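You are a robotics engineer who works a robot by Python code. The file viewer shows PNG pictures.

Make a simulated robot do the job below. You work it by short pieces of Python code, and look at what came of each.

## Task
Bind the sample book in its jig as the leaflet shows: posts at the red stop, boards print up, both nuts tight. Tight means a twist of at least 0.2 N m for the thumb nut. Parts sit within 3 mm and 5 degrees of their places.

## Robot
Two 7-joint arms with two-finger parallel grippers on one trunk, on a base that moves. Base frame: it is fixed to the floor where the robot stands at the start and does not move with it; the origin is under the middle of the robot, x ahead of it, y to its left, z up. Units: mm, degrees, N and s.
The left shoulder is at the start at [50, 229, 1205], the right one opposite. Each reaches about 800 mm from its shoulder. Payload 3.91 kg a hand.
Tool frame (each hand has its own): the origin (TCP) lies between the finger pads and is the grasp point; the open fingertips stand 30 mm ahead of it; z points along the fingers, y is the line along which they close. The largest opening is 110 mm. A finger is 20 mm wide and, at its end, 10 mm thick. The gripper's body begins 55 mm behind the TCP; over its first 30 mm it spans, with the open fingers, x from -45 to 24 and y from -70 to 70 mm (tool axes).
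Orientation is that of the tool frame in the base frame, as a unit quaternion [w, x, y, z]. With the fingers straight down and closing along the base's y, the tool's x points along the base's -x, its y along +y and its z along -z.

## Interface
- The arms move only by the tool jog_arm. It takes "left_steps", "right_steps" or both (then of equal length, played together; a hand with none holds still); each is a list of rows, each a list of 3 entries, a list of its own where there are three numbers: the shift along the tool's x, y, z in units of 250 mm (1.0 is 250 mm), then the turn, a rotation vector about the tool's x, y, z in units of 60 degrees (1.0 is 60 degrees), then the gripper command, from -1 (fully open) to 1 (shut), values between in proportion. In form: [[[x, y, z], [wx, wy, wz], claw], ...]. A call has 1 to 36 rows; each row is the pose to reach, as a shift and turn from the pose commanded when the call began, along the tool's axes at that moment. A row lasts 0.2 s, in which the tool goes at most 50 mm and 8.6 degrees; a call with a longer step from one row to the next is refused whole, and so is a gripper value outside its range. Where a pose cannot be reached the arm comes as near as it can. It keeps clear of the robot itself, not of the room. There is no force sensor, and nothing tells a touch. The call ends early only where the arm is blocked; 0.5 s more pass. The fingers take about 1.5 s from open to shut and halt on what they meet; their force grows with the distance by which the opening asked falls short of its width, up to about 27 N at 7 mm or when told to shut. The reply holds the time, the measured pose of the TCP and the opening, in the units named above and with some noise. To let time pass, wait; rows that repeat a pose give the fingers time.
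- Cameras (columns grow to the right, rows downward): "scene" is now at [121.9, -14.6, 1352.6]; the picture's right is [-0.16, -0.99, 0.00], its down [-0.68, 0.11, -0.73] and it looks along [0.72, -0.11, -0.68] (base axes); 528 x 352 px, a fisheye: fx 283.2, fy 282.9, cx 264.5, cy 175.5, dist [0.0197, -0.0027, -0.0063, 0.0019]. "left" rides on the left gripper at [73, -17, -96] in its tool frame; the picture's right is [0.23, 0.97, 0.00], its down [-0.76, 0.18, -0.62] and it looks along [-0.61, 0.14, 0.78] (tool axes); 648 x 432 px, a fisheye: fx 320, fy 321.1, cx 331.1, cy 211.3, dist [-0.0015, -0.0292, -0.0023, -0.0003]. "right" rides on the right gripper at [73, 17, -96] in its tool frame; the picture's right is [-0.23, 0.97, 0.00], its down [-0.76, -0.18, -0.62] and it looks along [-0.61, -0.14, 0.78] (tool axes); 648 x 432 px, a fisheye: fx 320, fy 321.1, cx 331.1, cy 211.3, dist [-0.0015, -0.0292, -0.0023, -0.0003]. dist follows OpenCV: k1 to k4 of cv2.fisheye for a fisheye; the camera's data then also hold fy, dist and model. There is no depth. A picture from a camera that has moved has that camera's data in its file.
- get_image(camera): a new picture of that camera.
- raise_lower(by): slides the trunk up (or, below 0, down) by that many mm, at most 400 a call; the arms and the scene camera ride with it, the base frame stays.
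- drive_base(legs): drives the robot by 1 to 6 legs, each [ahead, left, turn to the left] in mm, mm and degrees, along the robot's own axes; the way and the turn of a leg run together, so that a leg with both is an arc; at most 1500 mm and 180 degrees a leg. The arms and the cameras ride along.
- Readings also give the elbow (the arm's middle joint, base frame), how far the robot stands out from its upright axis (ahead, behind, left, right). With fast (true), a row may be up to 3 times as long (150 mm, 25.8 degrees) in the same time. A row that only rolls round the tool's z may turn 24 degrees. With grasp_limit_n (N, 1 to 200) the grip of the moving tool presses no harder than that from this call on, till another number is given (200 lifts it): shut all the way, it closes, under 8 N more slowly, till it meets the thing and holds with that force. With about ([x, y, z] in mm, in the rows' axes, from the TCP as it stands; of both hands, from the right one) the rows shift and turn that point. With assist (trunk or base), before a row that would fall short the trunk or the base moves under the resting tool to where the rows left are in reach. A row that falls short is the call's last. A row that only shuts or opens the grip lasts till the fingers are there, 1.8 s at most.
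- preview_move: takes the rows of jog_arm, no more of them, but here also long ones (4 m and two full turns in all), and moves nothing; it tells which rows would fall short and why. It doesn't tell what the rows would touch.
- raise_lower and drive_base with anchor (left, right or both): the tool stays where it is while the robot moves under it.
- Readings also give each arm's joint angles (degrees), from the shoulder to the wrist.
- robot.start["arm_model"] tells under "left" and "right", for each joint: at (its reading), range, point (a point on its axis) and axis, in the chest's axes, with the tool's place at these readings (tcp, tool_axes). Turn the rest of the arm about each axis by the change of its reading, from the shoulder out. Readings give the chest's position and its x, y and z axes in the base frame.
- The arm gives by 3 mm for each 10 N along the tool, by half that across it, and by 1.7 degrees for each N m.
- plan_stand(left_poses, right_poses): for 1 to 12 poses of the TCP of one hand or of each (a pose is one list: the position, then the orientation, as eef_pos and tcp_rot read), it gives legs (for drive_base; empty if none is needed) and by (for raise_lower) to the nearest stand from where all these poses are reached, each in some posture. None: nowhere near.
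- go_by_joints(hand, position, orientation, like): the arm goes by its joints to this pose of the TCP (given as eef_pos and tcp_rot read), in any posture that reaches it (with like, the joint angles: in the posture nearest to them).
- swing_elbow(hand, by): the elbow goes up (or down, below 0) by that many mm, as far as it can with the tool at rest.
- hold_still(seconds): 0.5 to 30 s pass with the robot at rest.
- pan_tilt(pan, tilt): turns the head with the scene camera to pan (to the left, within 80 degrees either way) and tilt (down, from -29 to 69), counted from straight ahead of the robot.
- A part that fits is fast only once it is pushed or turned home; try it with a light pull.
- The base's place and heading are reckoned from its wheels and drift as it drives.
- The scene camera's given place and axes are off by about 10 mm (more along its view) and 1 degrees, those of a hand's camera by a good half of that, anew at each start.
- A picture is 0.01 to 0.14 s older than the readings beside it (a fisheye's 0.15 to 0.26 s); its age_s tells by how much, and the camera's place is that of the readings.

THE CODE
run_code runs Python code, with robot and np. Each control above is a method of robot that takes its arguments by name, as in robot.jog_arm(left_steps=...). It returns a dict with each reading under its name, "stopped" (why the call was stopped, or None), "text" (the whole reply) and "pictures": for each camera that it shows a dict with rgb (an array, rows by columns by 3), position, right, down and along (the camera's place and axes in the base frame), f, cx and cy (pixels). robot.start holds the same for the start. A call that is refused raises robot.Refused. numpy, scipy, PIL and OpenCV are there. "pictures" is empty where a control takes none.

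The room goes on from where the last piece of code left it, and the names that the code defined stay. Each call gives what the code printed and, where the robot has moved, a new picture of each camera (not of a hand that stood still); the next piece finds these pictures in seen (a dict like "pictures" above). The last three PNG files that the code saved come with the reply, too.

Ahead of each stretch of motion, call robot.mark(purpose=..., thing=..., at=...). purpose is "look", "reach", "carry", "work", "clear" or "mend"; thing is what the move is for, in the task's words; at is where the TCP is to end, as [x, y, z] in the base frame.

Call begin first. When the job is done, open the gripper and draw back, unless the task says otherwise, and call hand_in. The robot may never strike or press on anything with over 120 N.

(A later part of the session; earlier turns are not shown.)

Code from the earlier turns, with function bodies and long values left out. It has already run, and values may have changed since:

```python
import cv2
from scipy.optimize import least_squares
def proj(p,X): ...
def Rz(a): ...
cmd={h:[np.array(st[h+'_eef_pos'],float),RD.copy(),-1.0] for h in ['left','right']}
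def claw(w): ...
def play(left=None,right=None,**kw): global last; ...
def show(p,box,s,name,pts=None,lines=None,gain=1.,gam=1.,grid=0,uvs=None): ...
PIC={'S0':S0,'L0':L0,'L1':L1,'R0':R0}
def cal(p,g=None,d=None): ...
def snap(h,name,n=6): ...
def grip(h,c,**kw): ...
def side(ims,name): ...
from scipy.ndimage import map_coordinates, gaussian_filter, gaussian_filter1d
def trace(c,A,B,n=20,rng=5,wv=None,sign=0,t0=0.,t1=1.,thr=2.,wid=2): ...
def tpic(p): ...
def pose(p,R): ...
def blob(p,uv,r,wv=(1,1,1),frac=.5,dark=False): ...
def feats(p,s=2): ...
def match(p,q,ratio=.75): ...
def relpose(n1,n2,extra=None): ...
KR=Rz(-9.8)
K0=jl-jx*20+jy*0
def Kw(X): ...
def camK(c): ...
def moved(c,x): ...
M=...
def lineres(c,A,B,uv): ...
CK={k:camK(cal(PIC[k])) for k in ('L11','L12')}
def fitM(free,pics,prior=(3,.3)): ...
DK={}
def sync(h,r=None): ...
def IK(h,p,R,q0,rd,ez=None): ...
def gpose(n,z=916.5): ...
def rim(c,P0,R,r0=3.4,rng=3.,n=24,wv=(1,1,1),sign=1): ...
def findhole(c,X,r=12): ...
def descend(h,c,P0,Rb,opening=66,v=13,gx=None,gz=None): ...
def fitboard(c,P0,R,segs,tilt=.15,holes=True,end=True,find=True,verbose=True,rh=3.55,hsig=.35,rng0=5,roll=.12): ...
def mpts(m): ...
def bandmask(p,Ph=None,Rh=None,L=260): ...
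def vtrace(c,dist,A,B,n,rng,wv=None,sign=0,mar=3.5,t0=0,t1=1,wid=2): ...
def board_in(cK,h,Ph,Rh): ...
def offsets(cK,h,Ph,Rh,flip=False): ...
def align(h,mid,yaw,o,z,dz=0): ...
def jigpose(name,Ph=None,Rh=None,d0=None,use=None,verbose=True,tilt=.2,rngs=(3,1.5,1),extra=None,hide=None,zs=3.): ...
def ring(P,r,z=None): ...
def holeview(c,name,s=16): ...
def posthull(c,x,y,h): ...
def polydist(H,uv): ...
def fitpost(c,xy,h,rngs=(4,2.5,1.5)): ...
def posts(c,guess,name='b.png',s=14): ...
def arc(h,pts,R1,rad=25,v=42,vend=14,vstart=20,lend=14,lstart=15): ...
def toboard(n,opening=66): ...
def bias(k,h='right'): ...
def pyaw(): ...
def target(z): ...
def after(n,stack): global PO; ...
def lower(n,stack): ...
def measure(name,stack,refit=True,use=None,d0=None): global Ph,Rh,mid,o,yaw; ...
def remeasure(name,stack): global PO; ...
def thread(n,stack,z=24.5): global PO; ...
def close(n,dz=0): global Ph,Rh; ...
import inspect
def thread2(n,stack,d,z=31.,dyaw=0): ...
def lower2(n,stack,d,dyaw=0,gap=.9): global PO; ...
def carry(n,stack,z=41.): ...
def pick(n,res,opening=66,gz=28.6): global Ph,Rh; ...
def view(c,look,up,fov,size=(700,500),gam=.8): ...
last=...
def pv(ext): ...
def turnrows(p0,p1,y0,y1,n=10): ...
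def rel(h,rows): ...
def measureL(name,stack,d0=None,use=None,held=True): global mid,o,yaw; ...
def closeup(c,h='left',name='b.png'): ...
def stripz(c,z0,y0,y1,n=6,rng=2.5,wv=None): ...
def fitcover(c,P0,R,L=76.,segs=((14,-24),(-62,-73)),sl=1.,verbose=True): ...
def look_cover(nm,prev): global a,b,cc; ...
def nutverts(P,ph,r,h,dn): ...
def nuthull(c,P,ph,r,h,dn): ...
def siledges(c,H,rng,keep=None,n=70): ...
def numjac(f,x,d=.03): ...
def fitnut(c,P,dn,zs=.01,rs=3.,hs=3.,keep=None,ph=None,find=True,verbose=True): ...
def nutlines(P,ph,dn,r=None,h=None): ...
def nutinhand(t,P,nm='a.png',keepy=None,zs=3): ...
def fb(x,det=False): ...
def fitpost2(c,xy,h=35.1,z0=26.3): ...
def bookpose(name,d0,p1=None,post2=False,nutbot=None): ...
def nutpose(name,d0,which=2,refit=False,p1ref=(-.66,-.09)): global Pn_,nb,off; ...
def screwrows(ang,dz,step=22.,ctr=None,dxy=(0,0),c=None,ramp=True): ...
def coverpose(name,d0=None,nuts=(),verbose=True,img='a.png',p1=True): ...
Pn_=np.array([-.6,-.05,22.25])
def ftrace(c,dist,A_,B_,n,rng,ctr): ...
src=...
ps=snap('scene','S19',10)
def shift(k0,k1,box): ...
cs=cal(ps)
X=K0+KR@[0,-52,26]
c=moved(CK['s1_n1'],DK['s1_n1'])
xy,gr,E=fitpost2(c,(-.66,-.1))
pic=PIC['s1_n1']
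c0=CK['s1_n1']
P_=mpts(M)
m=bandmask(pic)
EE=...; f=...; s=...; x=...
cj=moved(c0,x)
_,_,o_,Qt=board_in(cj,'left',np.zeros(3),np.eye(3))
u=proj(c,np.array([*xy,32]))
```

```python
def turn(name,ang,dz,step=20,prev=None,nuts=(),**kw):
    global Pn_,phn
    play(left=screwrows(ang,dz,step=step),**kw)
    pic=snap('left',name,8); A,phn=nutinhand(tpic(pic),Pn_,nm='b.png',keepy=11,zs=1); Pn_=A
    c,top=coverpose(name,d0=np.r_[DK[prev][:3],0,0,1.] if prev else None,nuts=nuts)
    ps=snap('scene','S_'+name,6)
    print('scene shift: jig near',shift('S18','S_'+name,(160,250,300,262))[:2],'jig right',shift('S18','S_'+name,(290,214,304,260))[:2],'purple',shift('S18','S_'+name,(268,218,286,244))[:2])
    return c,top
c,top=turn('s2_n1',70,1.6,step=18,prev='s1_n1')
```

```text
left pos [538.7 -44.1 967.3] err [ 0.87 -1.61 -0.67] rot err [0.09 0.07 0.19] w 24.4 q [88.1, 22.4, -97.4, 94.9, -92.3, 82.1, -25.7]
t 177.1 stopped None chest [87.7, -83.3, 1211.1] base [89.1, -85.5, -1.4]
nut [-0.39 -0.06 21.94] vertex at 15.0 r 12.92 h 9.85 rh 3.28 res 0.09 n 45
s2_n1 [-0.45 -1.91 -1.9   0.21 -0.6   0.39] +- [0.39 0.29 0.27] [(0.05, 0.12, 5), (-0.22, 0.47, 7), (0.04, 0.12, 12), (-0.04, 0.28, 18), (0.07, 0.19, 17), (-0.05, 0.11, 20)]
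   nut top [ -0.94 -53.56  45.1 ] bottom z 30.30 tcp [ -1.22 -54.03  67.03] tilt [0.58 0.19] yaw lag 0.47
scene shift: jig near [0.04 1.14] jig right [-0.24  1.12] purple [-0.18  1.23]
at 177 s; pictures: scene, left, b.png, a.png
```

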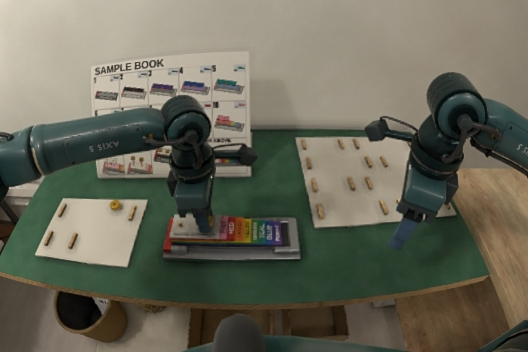

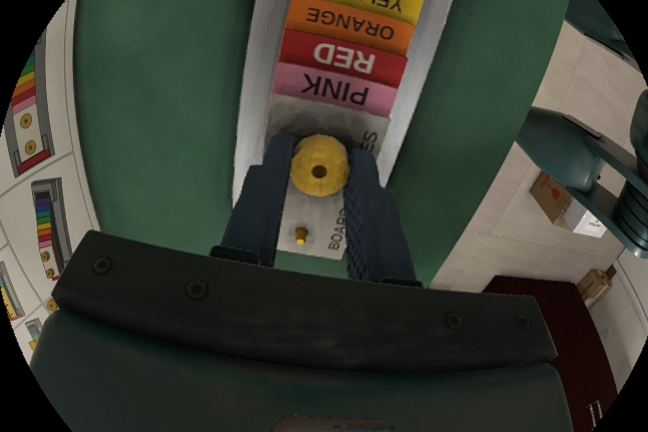

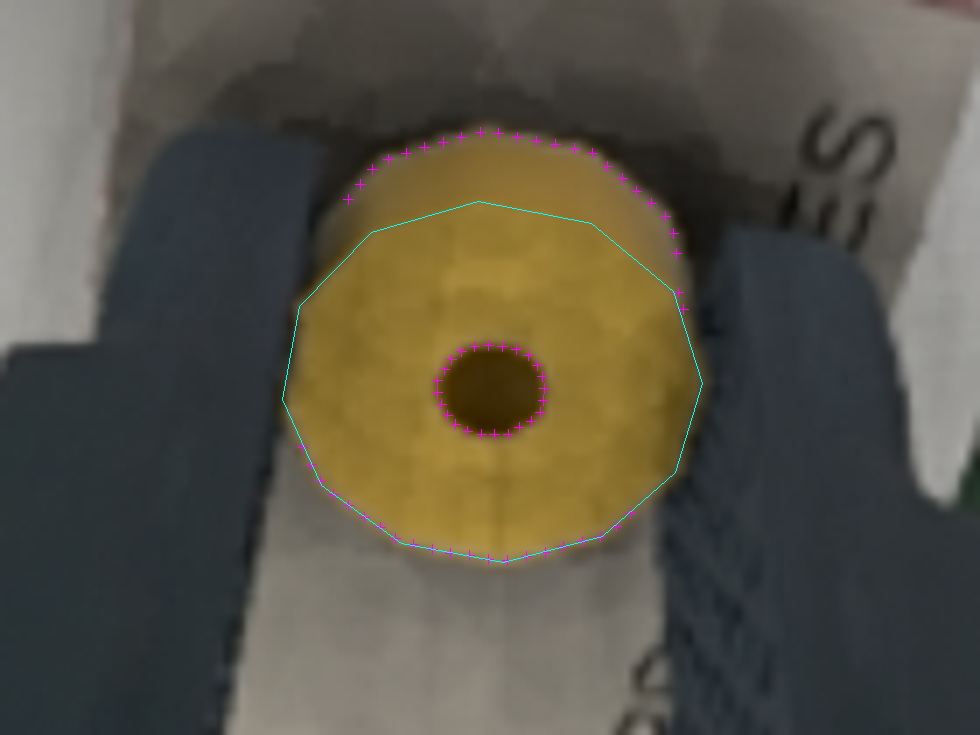

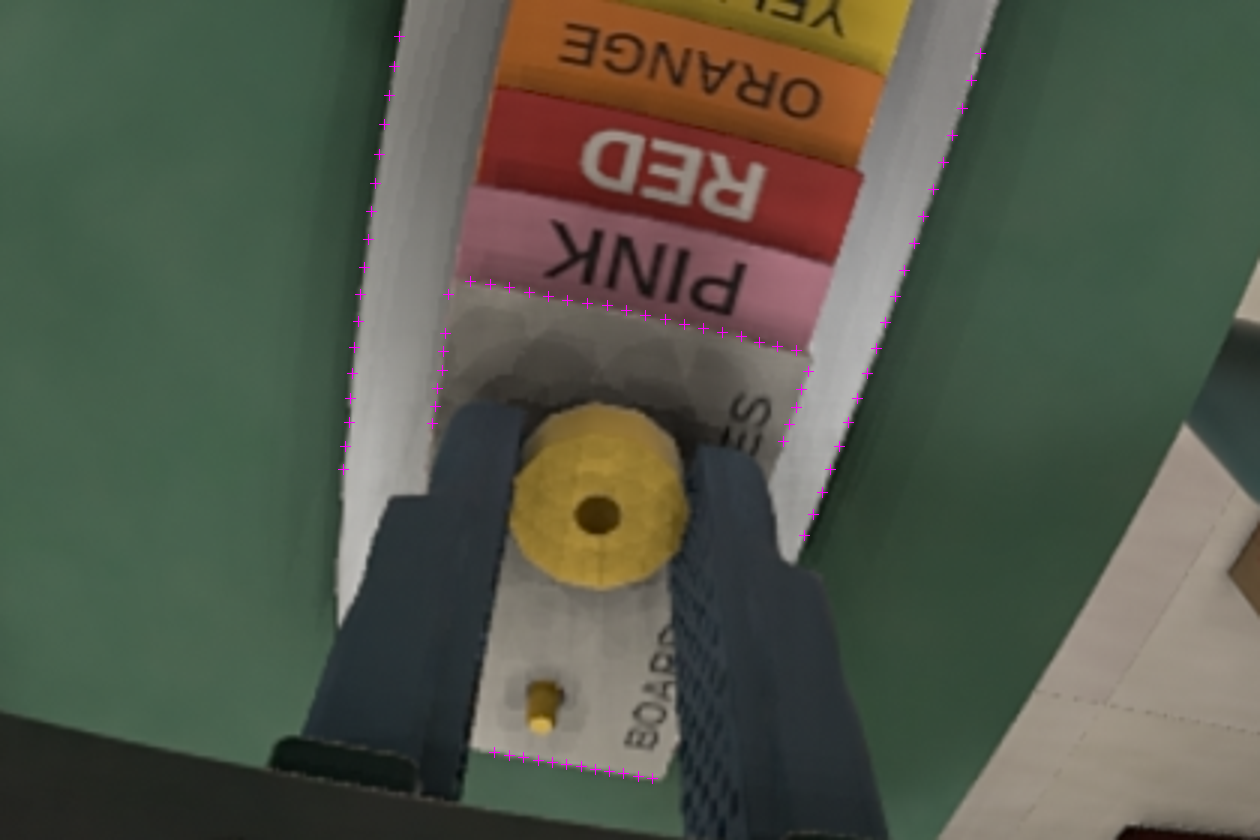

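```python
c,top=turn('s3_n1',138,2.1,step=22,prev='s2_n1'); print(last['text'][:520])
```

```text
left pos [539.9 -44.  966.3] err [ 2.09 -2.25  0.43] rot err [-0.04  0.16  0.01] w 24.4 q [88.2, 22.5, -97.6, 95.2, -92.3, 81.8, -163.6]
t 179.0 stopped None chest [87.5, -83.4, 1211.0] base [89.1, -85.5, -1.4]
nut [-0.52 -0.05 22.15] vertex at 15.1 r 12.92 h 9.85 rh 3.29 res 0.08 n 46
s3_n1 [-4.62 -4.6  -2.35  0.17 -0.23  4.17] +- [0.55 0.74 0.36] [(-0.01, 0.14, 30), (0.13, 0.08, 20), (-0.03, 0.14, 18), (0.15, 0.25, 9)]
   nut top [ -0.85 -52.65  43.4 ] bottom z 28.60 tcp [ -1.23 -52.24  65.55] tilt [ 0.09 -0.03] yaw lag 4.20
scene shift: jig near [-0.22  1.13] jig right [-0.25  1.07] purple [-0.23  1.54]
time: 179.0
left_eef_pos: [539.9, -44.0, 966.3]
left_tcp_rot: [-0.001, 0.485, 0.875, -0.001]
left_width: 24.4
left_joint angles: [88.2, 22.5, -97.6, 95.2, -92.3, 81.8, -163.6]
left_elbow: [441.2, 237.3, 1201.3]
right_eef_pos: [408.0, -344.5, 1045.5]
right_tcp_rot: [-0.001, 0.9, 0.437, 0.0]
right_width: 65.6
right_joint angles: [74.8, 68.3, -67.8, 133.1, -88.5, 99.6, 10.5]
right_elbow: [256.0, -598.1, 1186.6]
left joints allow a turn about the tool's z of: [0.0, -330.0]
trunk travel left (down, up): [-430.0, 73.0]
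r
at 179 s; pictures: scene, left, b.png, a.png
```

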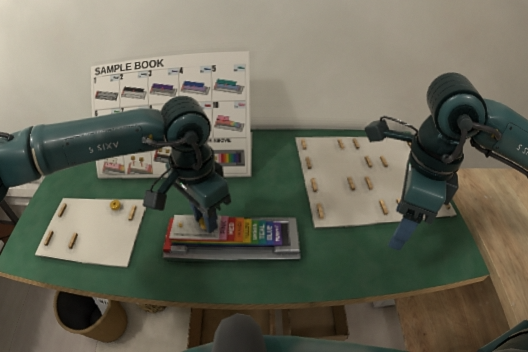

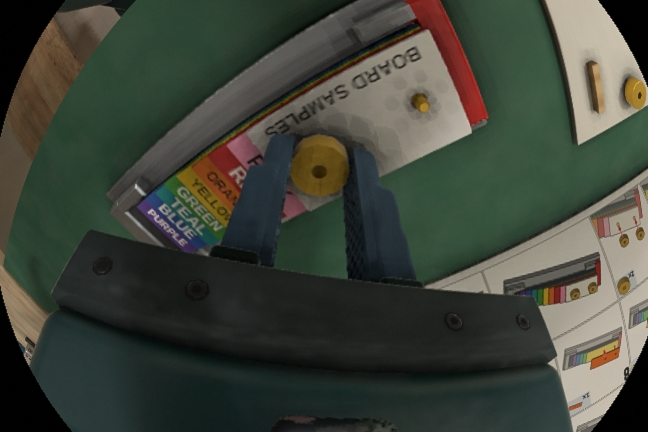

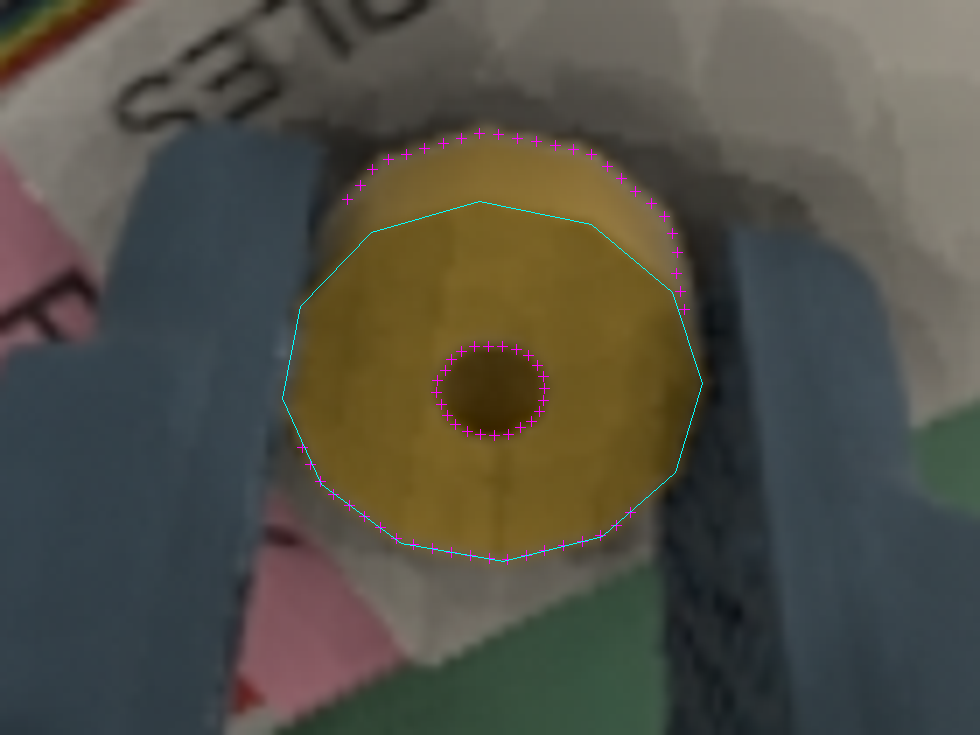

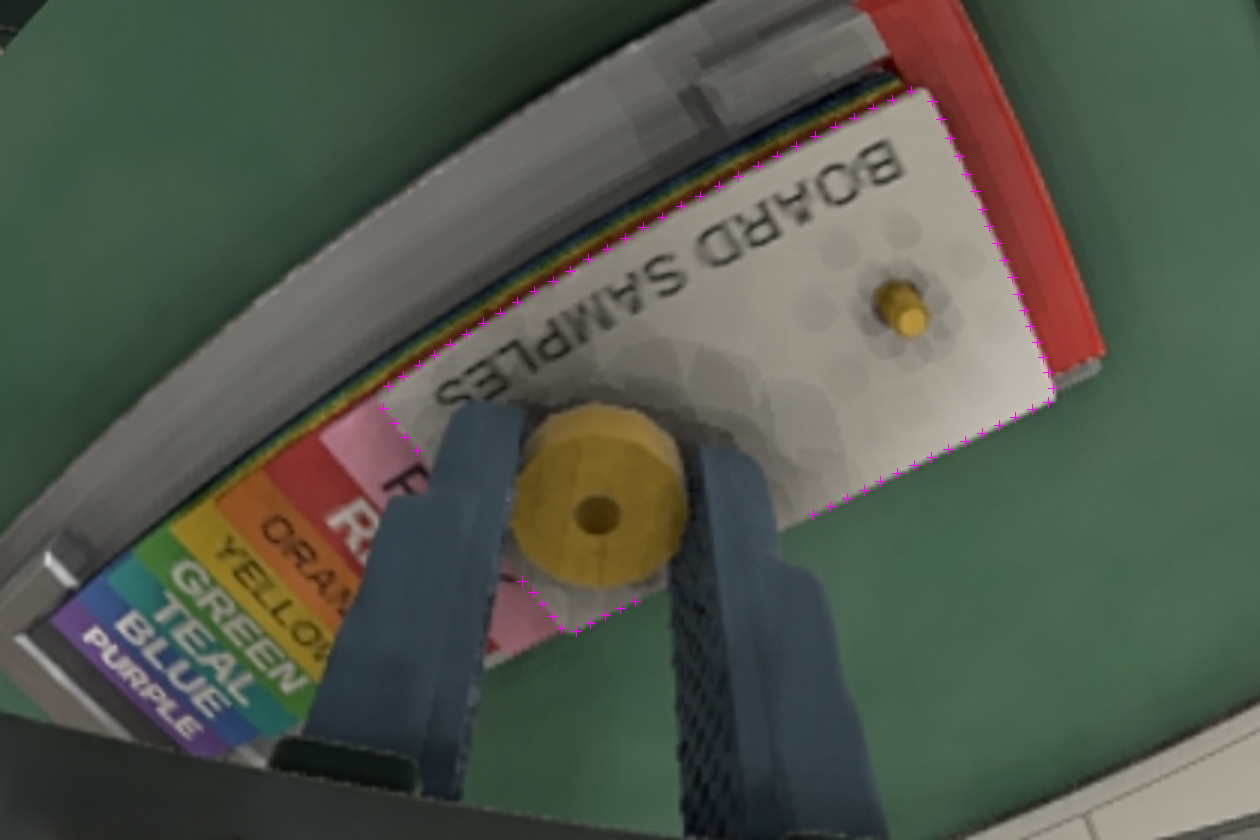

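```python
def rewind(ang,op=35,dz=0,dxy=(0,0)):
    p,R,c0=cmd['left']; cl=claw(op)
    rows=[(p,R,cl)]+screwrows(-ang,dz,step=23.,c=cl,dxy=dxy)
    rows=rows+[rows[-1]]
    rr=robot.preview_move(left_steps=rel('left',rows))
    if 'every row' not in rr['text']: print(rr['text']); return None
    return play(left=rows)
rewind(330,dz=-.4)
pic=snap('left','w1_n1',8); A,phn=nutinhand(tpic(pic),Pn_,nm='b.png',zs=2); Pn_=A
c,top=coverpose('w1_n1')
```

```text
left pos [538.4 -42.6 966.2] err [ 0.33 -0.91 -0.07] rot err [-0.08 -0.08  0.43] w 35.3 q [86.3, 22.9, -94.7, 95.3, -93.9, 84.2, 166.7]
t 183.1 stopped None chest [87.3, -82.9, 1208.1] base [89.1, -85.5, -1.4]
nut [-1.23 -0.82 20.63] vertex at 15.2 r 12.92 h 9.70 rh 3.26 res 0.15 n 70
w1_n1 [ 2.98  0.48 -3.47 -0.08  0.18 -0.92] +- [0.35 0.53 0.26] [(0.02, 0.39, 19), (0.0, 0.14, 18), (-0.05, 1.12, 12), (-0.02, 0.4, 6), (-0.07, 0.1, 17)]
   nut top [ -0.88 -52.43  43.63] bottom z 28.83 tcp [ -0.22 -51.03  64.25] tilt [-0.27 -0.11] yaw lag -0.50
at 183 s; pictures: scene, left, b.png, a.png
```

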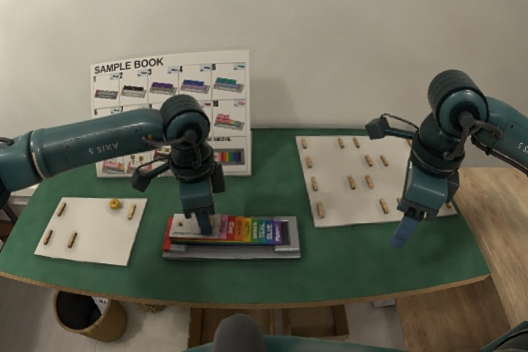

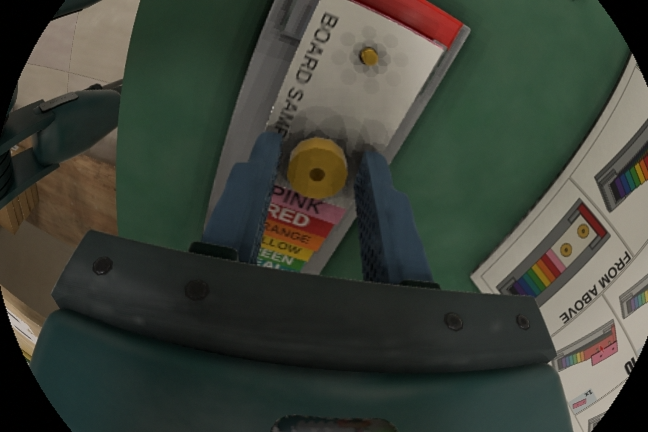

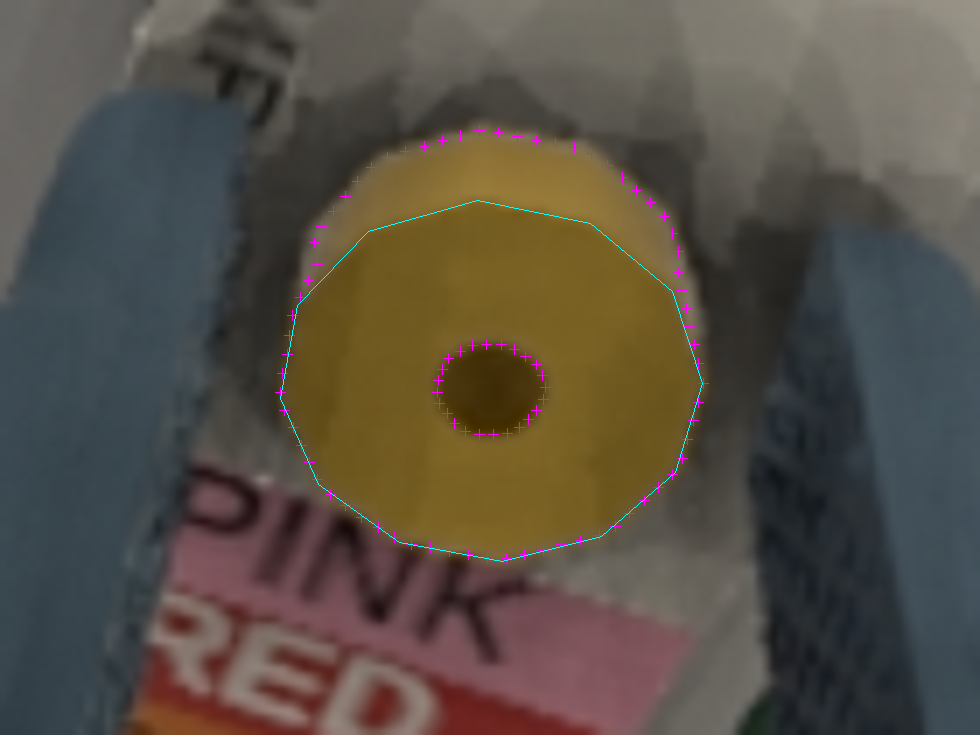

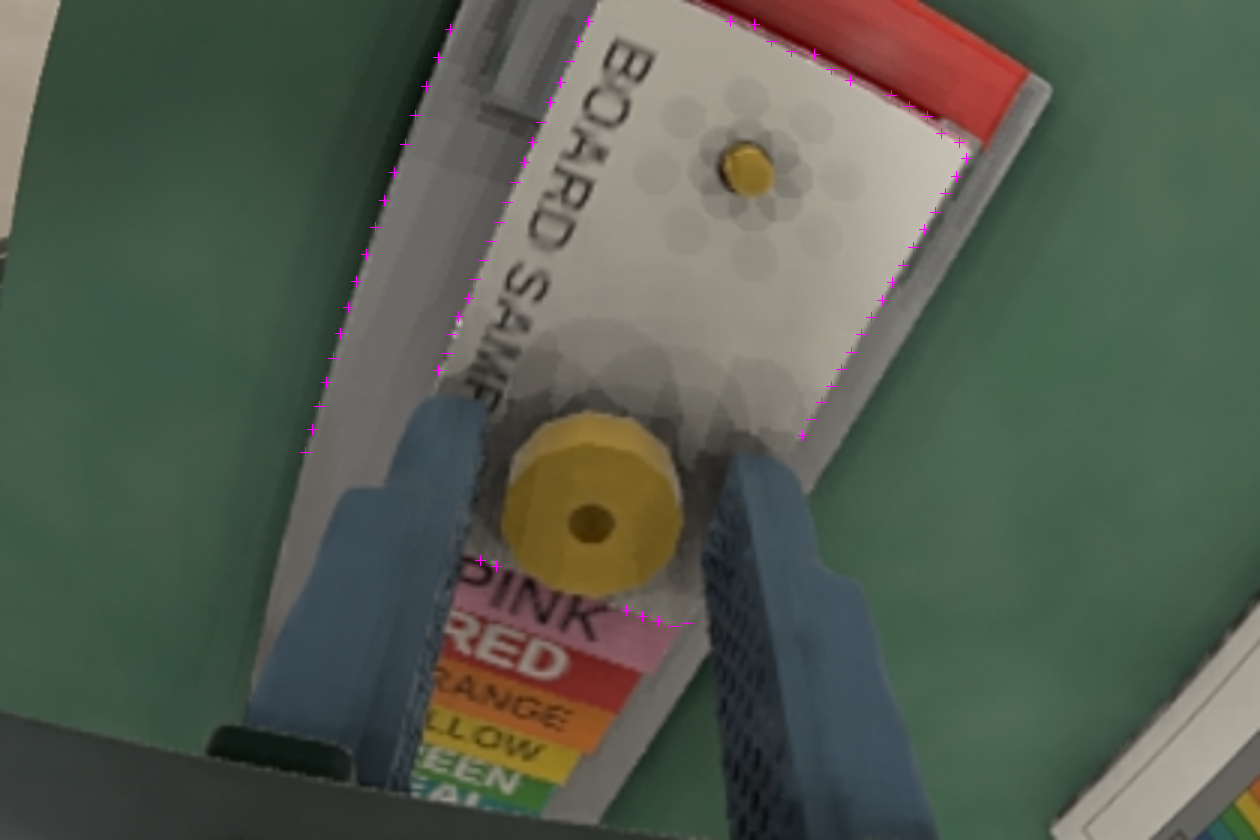

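```python
def regrip(dz=None,**kw):
    global Pn_
    p,R,c0=cmd['left']; dz=(22.2-Pn_[2]) if dz is None else dz
    q=p+R@np.array([Pn_[0]+.6,Pn_[1],0])*.8+[0,0,dz]; dy=-(((phn-15)+15)%30-15); R2=Rz(dy if abs(dy)>2 else 0)@R
    play(left=[(q,R2,c0),(q,R2,1.),(q,R2,1.)],**kw)
    if last['left_width']>26.5: grip('left',1.)
    Pn_=np.array([-.6,0,Pn_[2]+dz])
regrip(dz=.8)
def turn(name,ang,dz,step=20,nuts=(),hold=1,**kw):
    global Pn_,phn
    rows=screwrows(ang,dz,step=step); play(left=rows+[rows[-1]]*hold,**kw)
    pic=snap('left',name,8); A,phn=nutinhand(tpic(pic),Pn_,nm='b.png',keepy=11,zs=1); Pn_=A
    c,top=coverpose(name,nuts=nuts)
    ps=snap('scene','S_'+name,6); tr=shift('S18','S_'+name,(305,215,345,232))[:2]
    print('scene: tray',tr,'jig left',shift('S18','S_'+name,(160,246,190,262))[:2],'jig right',shift('S18','S_'+name,(290,214,304,260))[:2],'purple',shift('S18','S_'+name,(268,218,286,244))[:2])
    return c,top
c,top=turn('s4_n1',170,2.4,step=22)
```

```text
left pos [539.7 -43.  965.9] err [ 2.27 -0.78 -1.17] rot err [-0.   -0.    0.27] w 24.5 q [86.4, 22.9, -94.6, 95.4, -93.8, 84.3, 166.6]
t 184.0 stopped None chest [87.3, -82.9, 1208.1] base [89.1, -85.5, -1.4]
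left pos [538.2 -44.3 965.8] err [ 0.62 -0.9   1.13] rot err [ 0.09 -0.07 -0.3 ] w 24.4 q [88.4, 22.5, -97.0, 95.4, -92.2, 82.6, -3.6]
t 186.3 stopped None chest [87.0, -82.3, 1204.5] base [89.1, -85.5, -1.4]
nut [-1.27 -0.04 22.24] vertex at 15.8 r 12.92 h 9.85 rh 3.29 res 0.09 n 46
s4_n1 [ 0.92 -6.38 -8.96  2.81 -0.14  0.52] +- [0.44 0.61 0.82] [(0.01, 0.52, 12), (0.03, 0.24, 14), (-0.07, 0.16, 3), (-0.03, 0.41, 17), (0.04, 0.12, 24)]
   nut top [ -1.51 -52.46  39.21] bottom z 24.41 tcp [ -1.16 -54.78  61.36] tilt [0.26 2.91] yaw lag 0.31
scene: tray [ 0.15 -0.55] jig left [-0.09 -0.38] jig right [ 0.03 -0.34] purple [ 0.04 -0.11]
at 186 s; pictures: scene, left, b.png, a.png
```

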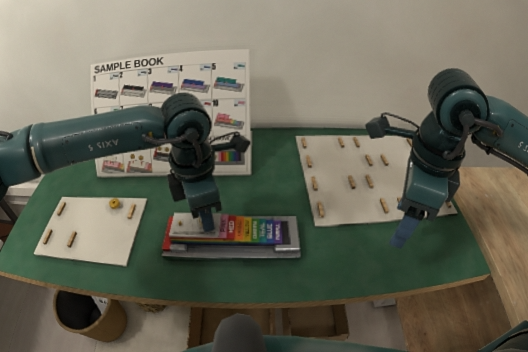

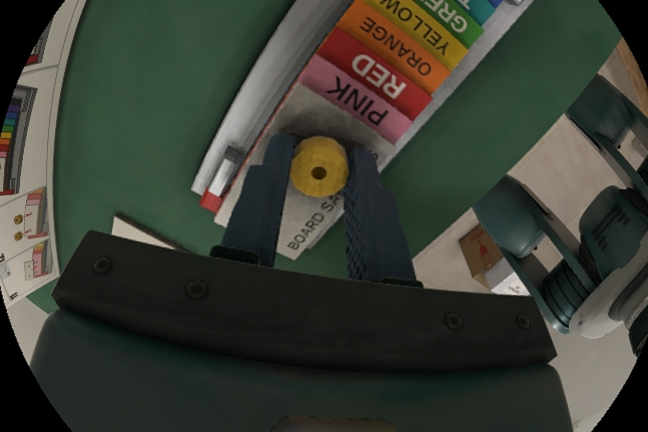

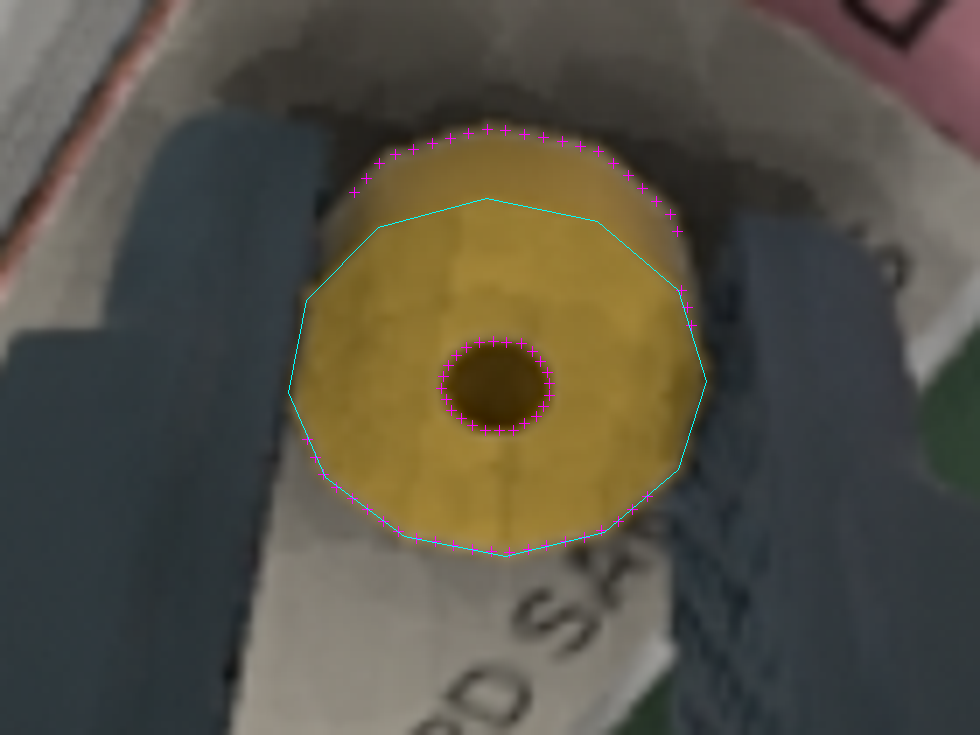

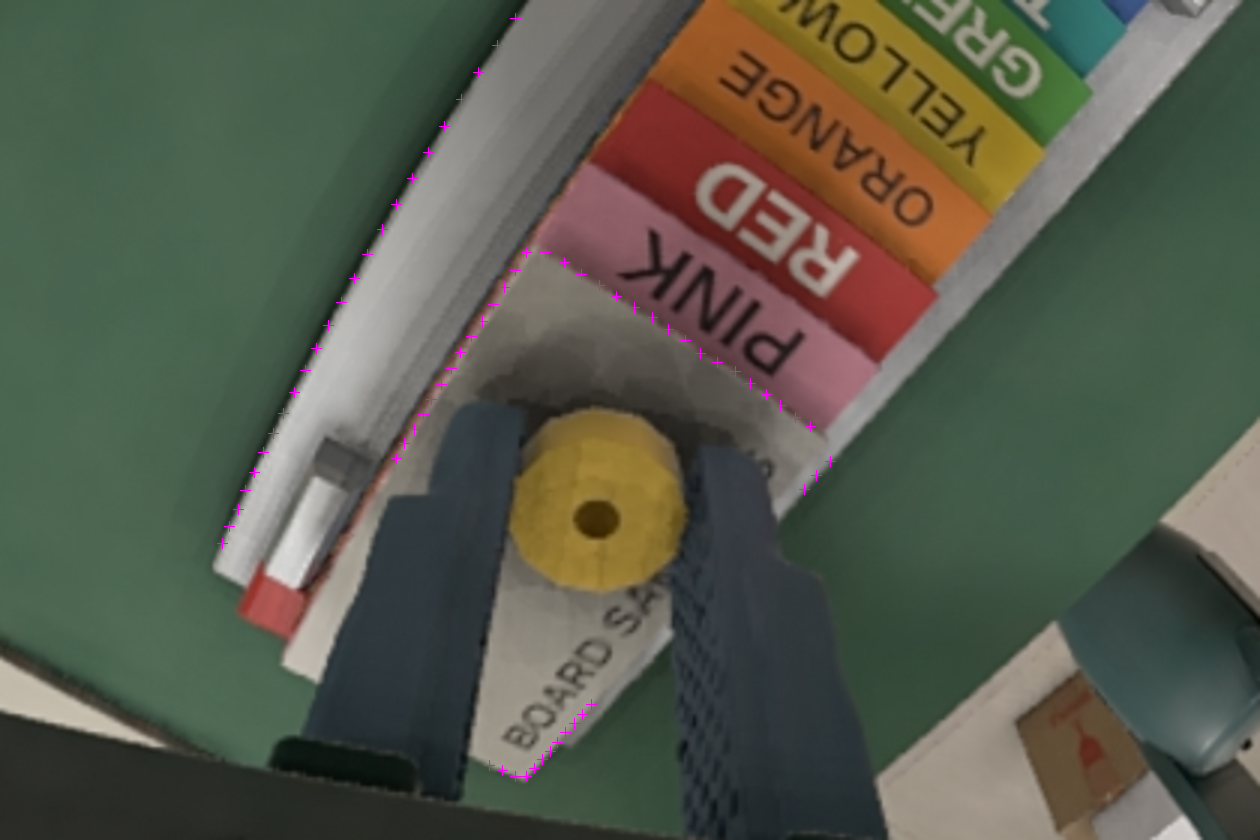

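```python
c,top=turn('s5_n1',40,.4,step=14)
```

```text
left pos [537.8 -44.2 965.7] err [ 1.08 -0.95  1.43] rot err [-0.1  -0.06 -0.25] w 24.4 q [88.8, 22.4, -97.9, 95.4, -92.0, 81.8, -43.5]
t 187.6 stopped None chest [88.7, -83.3, 1209.3] base [89.1, -85.5, -1.4]
nut [-1.34 -0.05 22.32] vertex at 15.6 r 12.92 h 9.93 rh 3.29 res 0.07 n 45
s5_n1 [ 1.9  -3.04 -1.79  0.44  0.5   0.16] +- [0.46 0.29 0.29] [(0.21, 0.58, 7), (-0.05, 0.34, 12), (0.11, 0.18, 10), (-0.06, 0.23, 18), (-0.12, 0.09, 17), (-0.02, 0.37, 20)]
   nut top [ -0.95 -53.51  43.54] bottom z 28.74 tcp [ -1.28 -54.92  65.85] tilt [-0.36  0.39] yaw lag -0.06
scene: tray [-0.08  0.2 ] jig left [0.14 0.4 ] jig right [-0.14  0.14] purple [0.01 0.38]
at 188 s; pictures: scene, left, b.png, a.png
```

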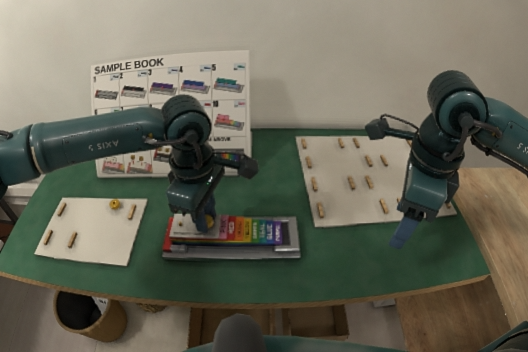

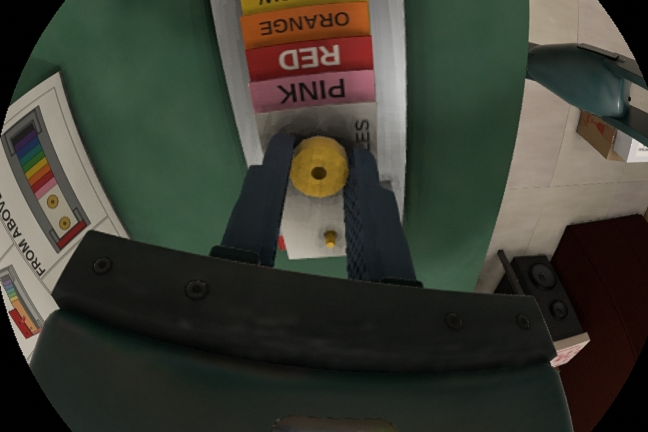

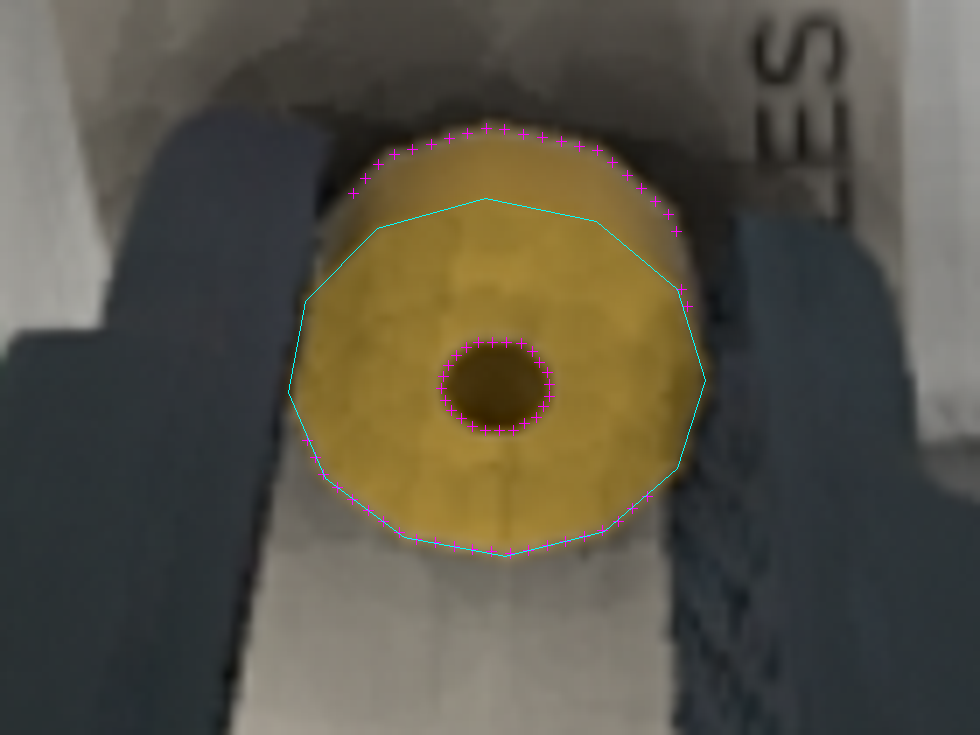

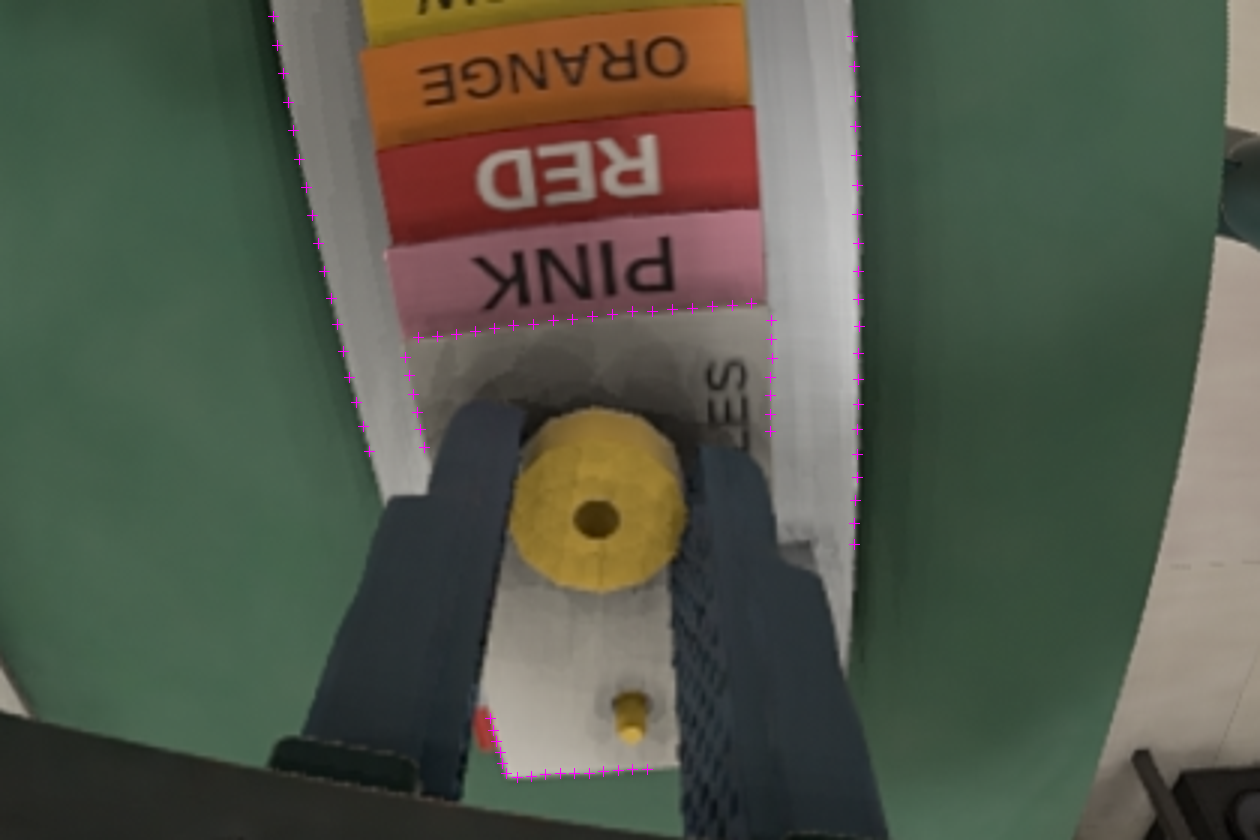

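```python
c,top=turn('s6_n1',120,-.6,step=22,hold=2)
```

```text
left pos [537.4 -42.  965. ] err [ 0.67 -1.07  0.13] rot err [ 0.1  -0.06 -0.41] w 24.4 q [89.1, 22.6, -98.9, 95.5, -91.7, 80.8, -163.8]
t 189.7 stopped None chest [87.0, -83.6, 1211.8] base [89.1, -85.5, -1.4]
nut [-1.5  -0.03 22.56] vertex at 15.6 r 12.92 h 9.99 rh 3.30 res 0.09 n 47
s6_n1 [ 0.69 -1.19 -1.99  0.17 -0.22 -0.21] +- [0.55 0.7  0.38] [(-0.0, 0.16, 30), (0.1, 0.1, 21), (-0.07, 0.15, 18), (0.09, 0.7, 10)]
   nut top [ -0.96 -52.8   42.03] bottom z 27.23 tcp [ -2.02 -51.67  64.59] tilt [0.24 0.05] yaw lag -0.56
scene: tray [-0.42  0.69] jig left [0.69 0.89] jig right [-0.32  1.14] purple [-0.25  1.45]
at 190 s; pictures: scene, left, b.png, a.png
```

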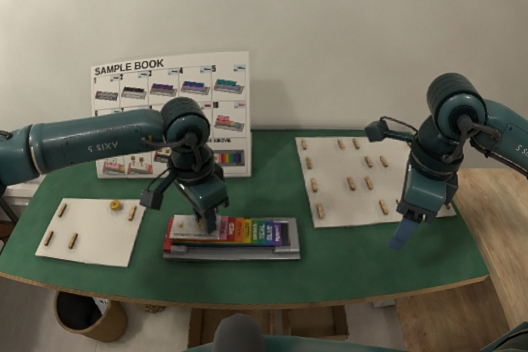

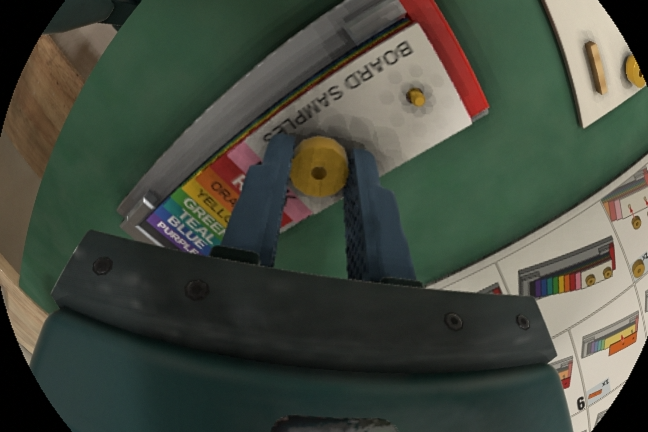

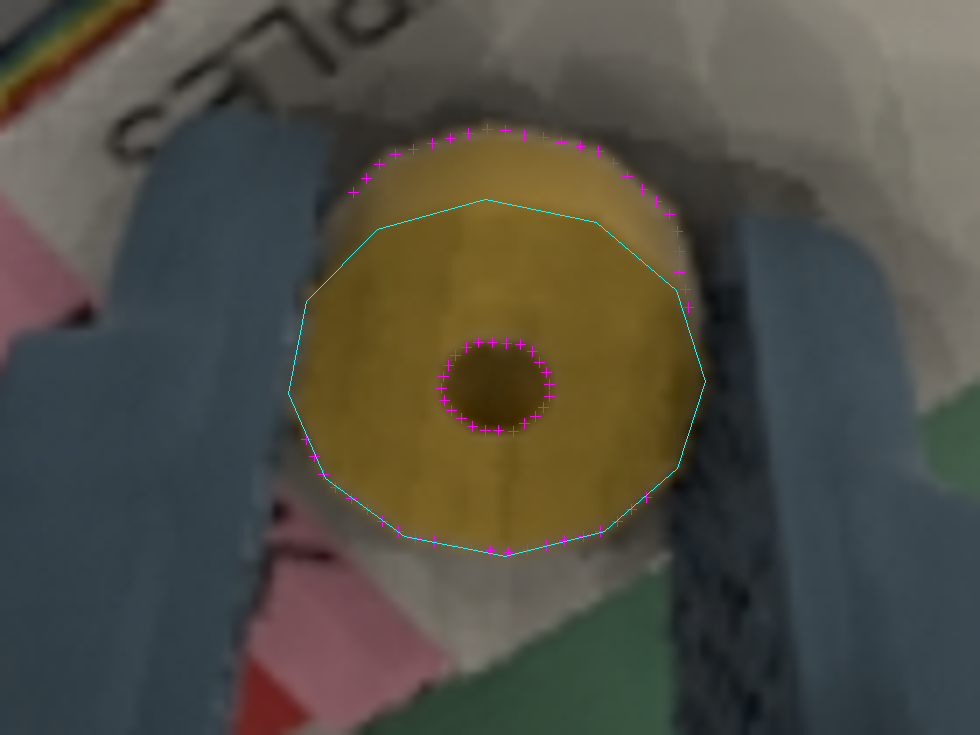

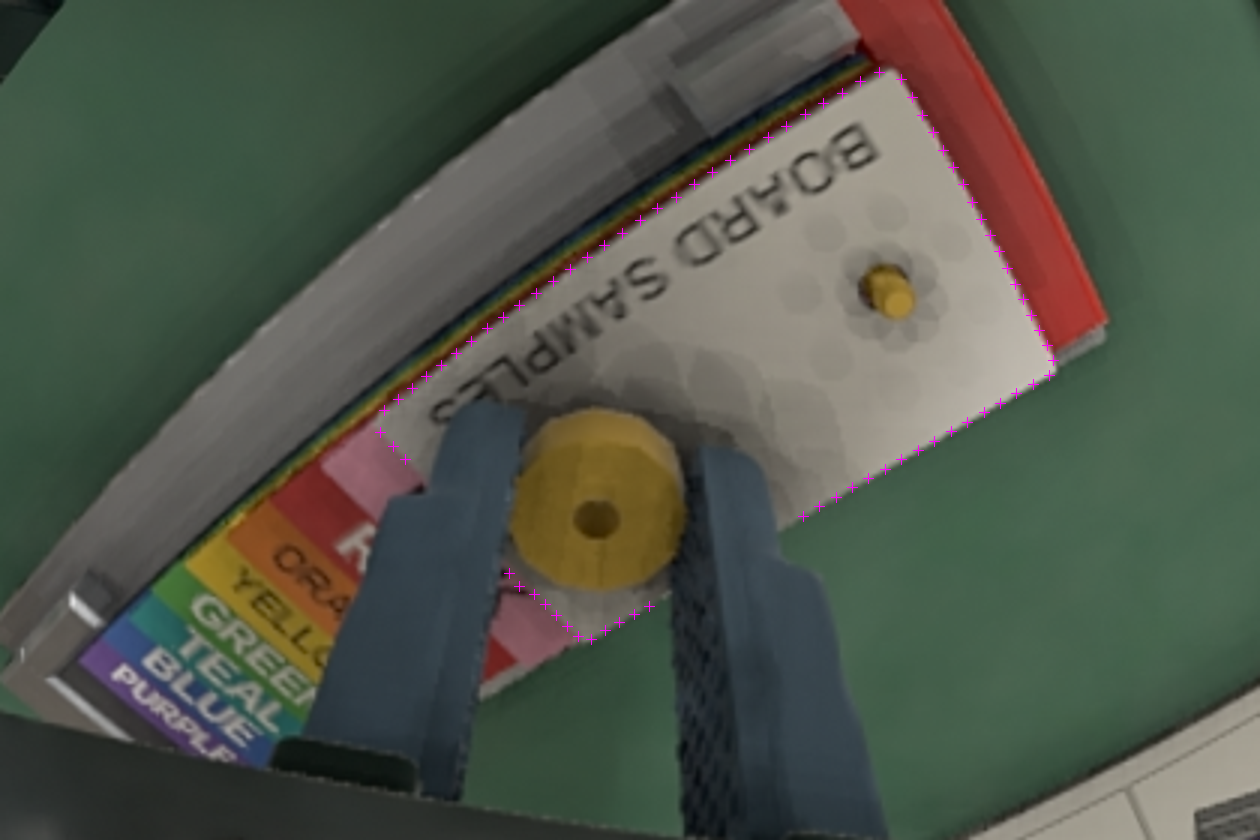

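```python
rewind(330,dz=-.8)
pic=snap('left','w2_n1',8); A,phn=nutinhand(tpic(pic),Pn_,nm='b.png',zs=2); Pn_=A
c,top=coverpose('w2_n1')
if abs(Pn_[0])<3.5 and abs(Pn_[1])<3:
    regrip(dz=float(np.clip(22.2-Pn_[2],-1,1.5)),grasp_limit_n=11)
    c,top=turn('s7_n1',190,.9,step=23,hold=2)
```

```text
left pos [538.1 -40.9 966.8] err [ 0.63 -0.18  1.13] rot err [-0.09  0.24  0.11] w 35.4 q [86.2, 23.2, -94.3, 95.5, -93.7, 84.6, 166.1]
t 193.9 stopped None chest [87.4, -82.9, 1206.3] base [89.1, -85.5, -1.4]
nut [-2.96 -0.58 22.36] vertex at 16.8 r 12.92 h 9.82 rh 3.26 res 0.10 n 70
w2_n1 [ 2.74 -1.54 -3.27  0.26  0.41 -0.18] +- [0.28 0.68 0.27] [(0.07, 0.5, 19), (0.04, 0.53, 18), (-0.3, 1.13, 13), (1.35, 0.31, 6), (0.21, 0.19, 20), (-0.33, 0.19, 16)]
   nut top [ -0.81 -53.49  42.18] bottom z 27.38 tcp [ -0.56 -50.52  64.54] tilt [-0.75  0.12] yaw lag -0.01
left pos [537.8 -43.7 964.1] err [ 0.72 -1.07 -1.41] rot err [-0.09  0.4  -0.06] w 24.8 q [86.1, 22.8, -94.3, 95.3, -93.7, 84.5, 166.2]
t 195.4 stopped None chest [87.4, -82.9, 1206.3] base [89.1, -85.5, -1.4]
left pos [538.  -45.  964.2] err [ 0.99 -1.18 -0.41] rot err [ 0.24 -0.1  -0.27] w 24.9 q [87.1, 22.3, -96.8, 95.2, -93.6, 82.6, -23.4]
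t 198.1 stopped None chest [87.6, -82.8, 1213.4] base [89.1, -85.5, -1.4]
nut [-0.69 -0.03 21.29] vertex at 15.5 r 12.92 h 9.94 rh 3.27 res 0.11 n 45
s7_n1 [ 2.91 -1.32 -2.55  0.25  1.01 -0.2 ] +- [0.37 0.27 0.26] [(0.05, 0.15, 7), (0.12, 0.61, 7), (0.02, 0.19, 12), (-0.07, 0.28, 18), (-0.07, 0.13, 18), (-0.06, 0.14, 19)]
   nut top [ -0.62 -53.36  42.41] bottom z 27.61 tcp [ -0.33 -54.26  63.7 ] tilt [-0.82  0.56] yaw lag -0.39
scene: tray [-0.42  1.  ] jig left [0.95 1.41] jig right [-0.13  1.28] purple [0.07 1.65]
at 198 s; pictures: scene, left, b.png, a.png
```

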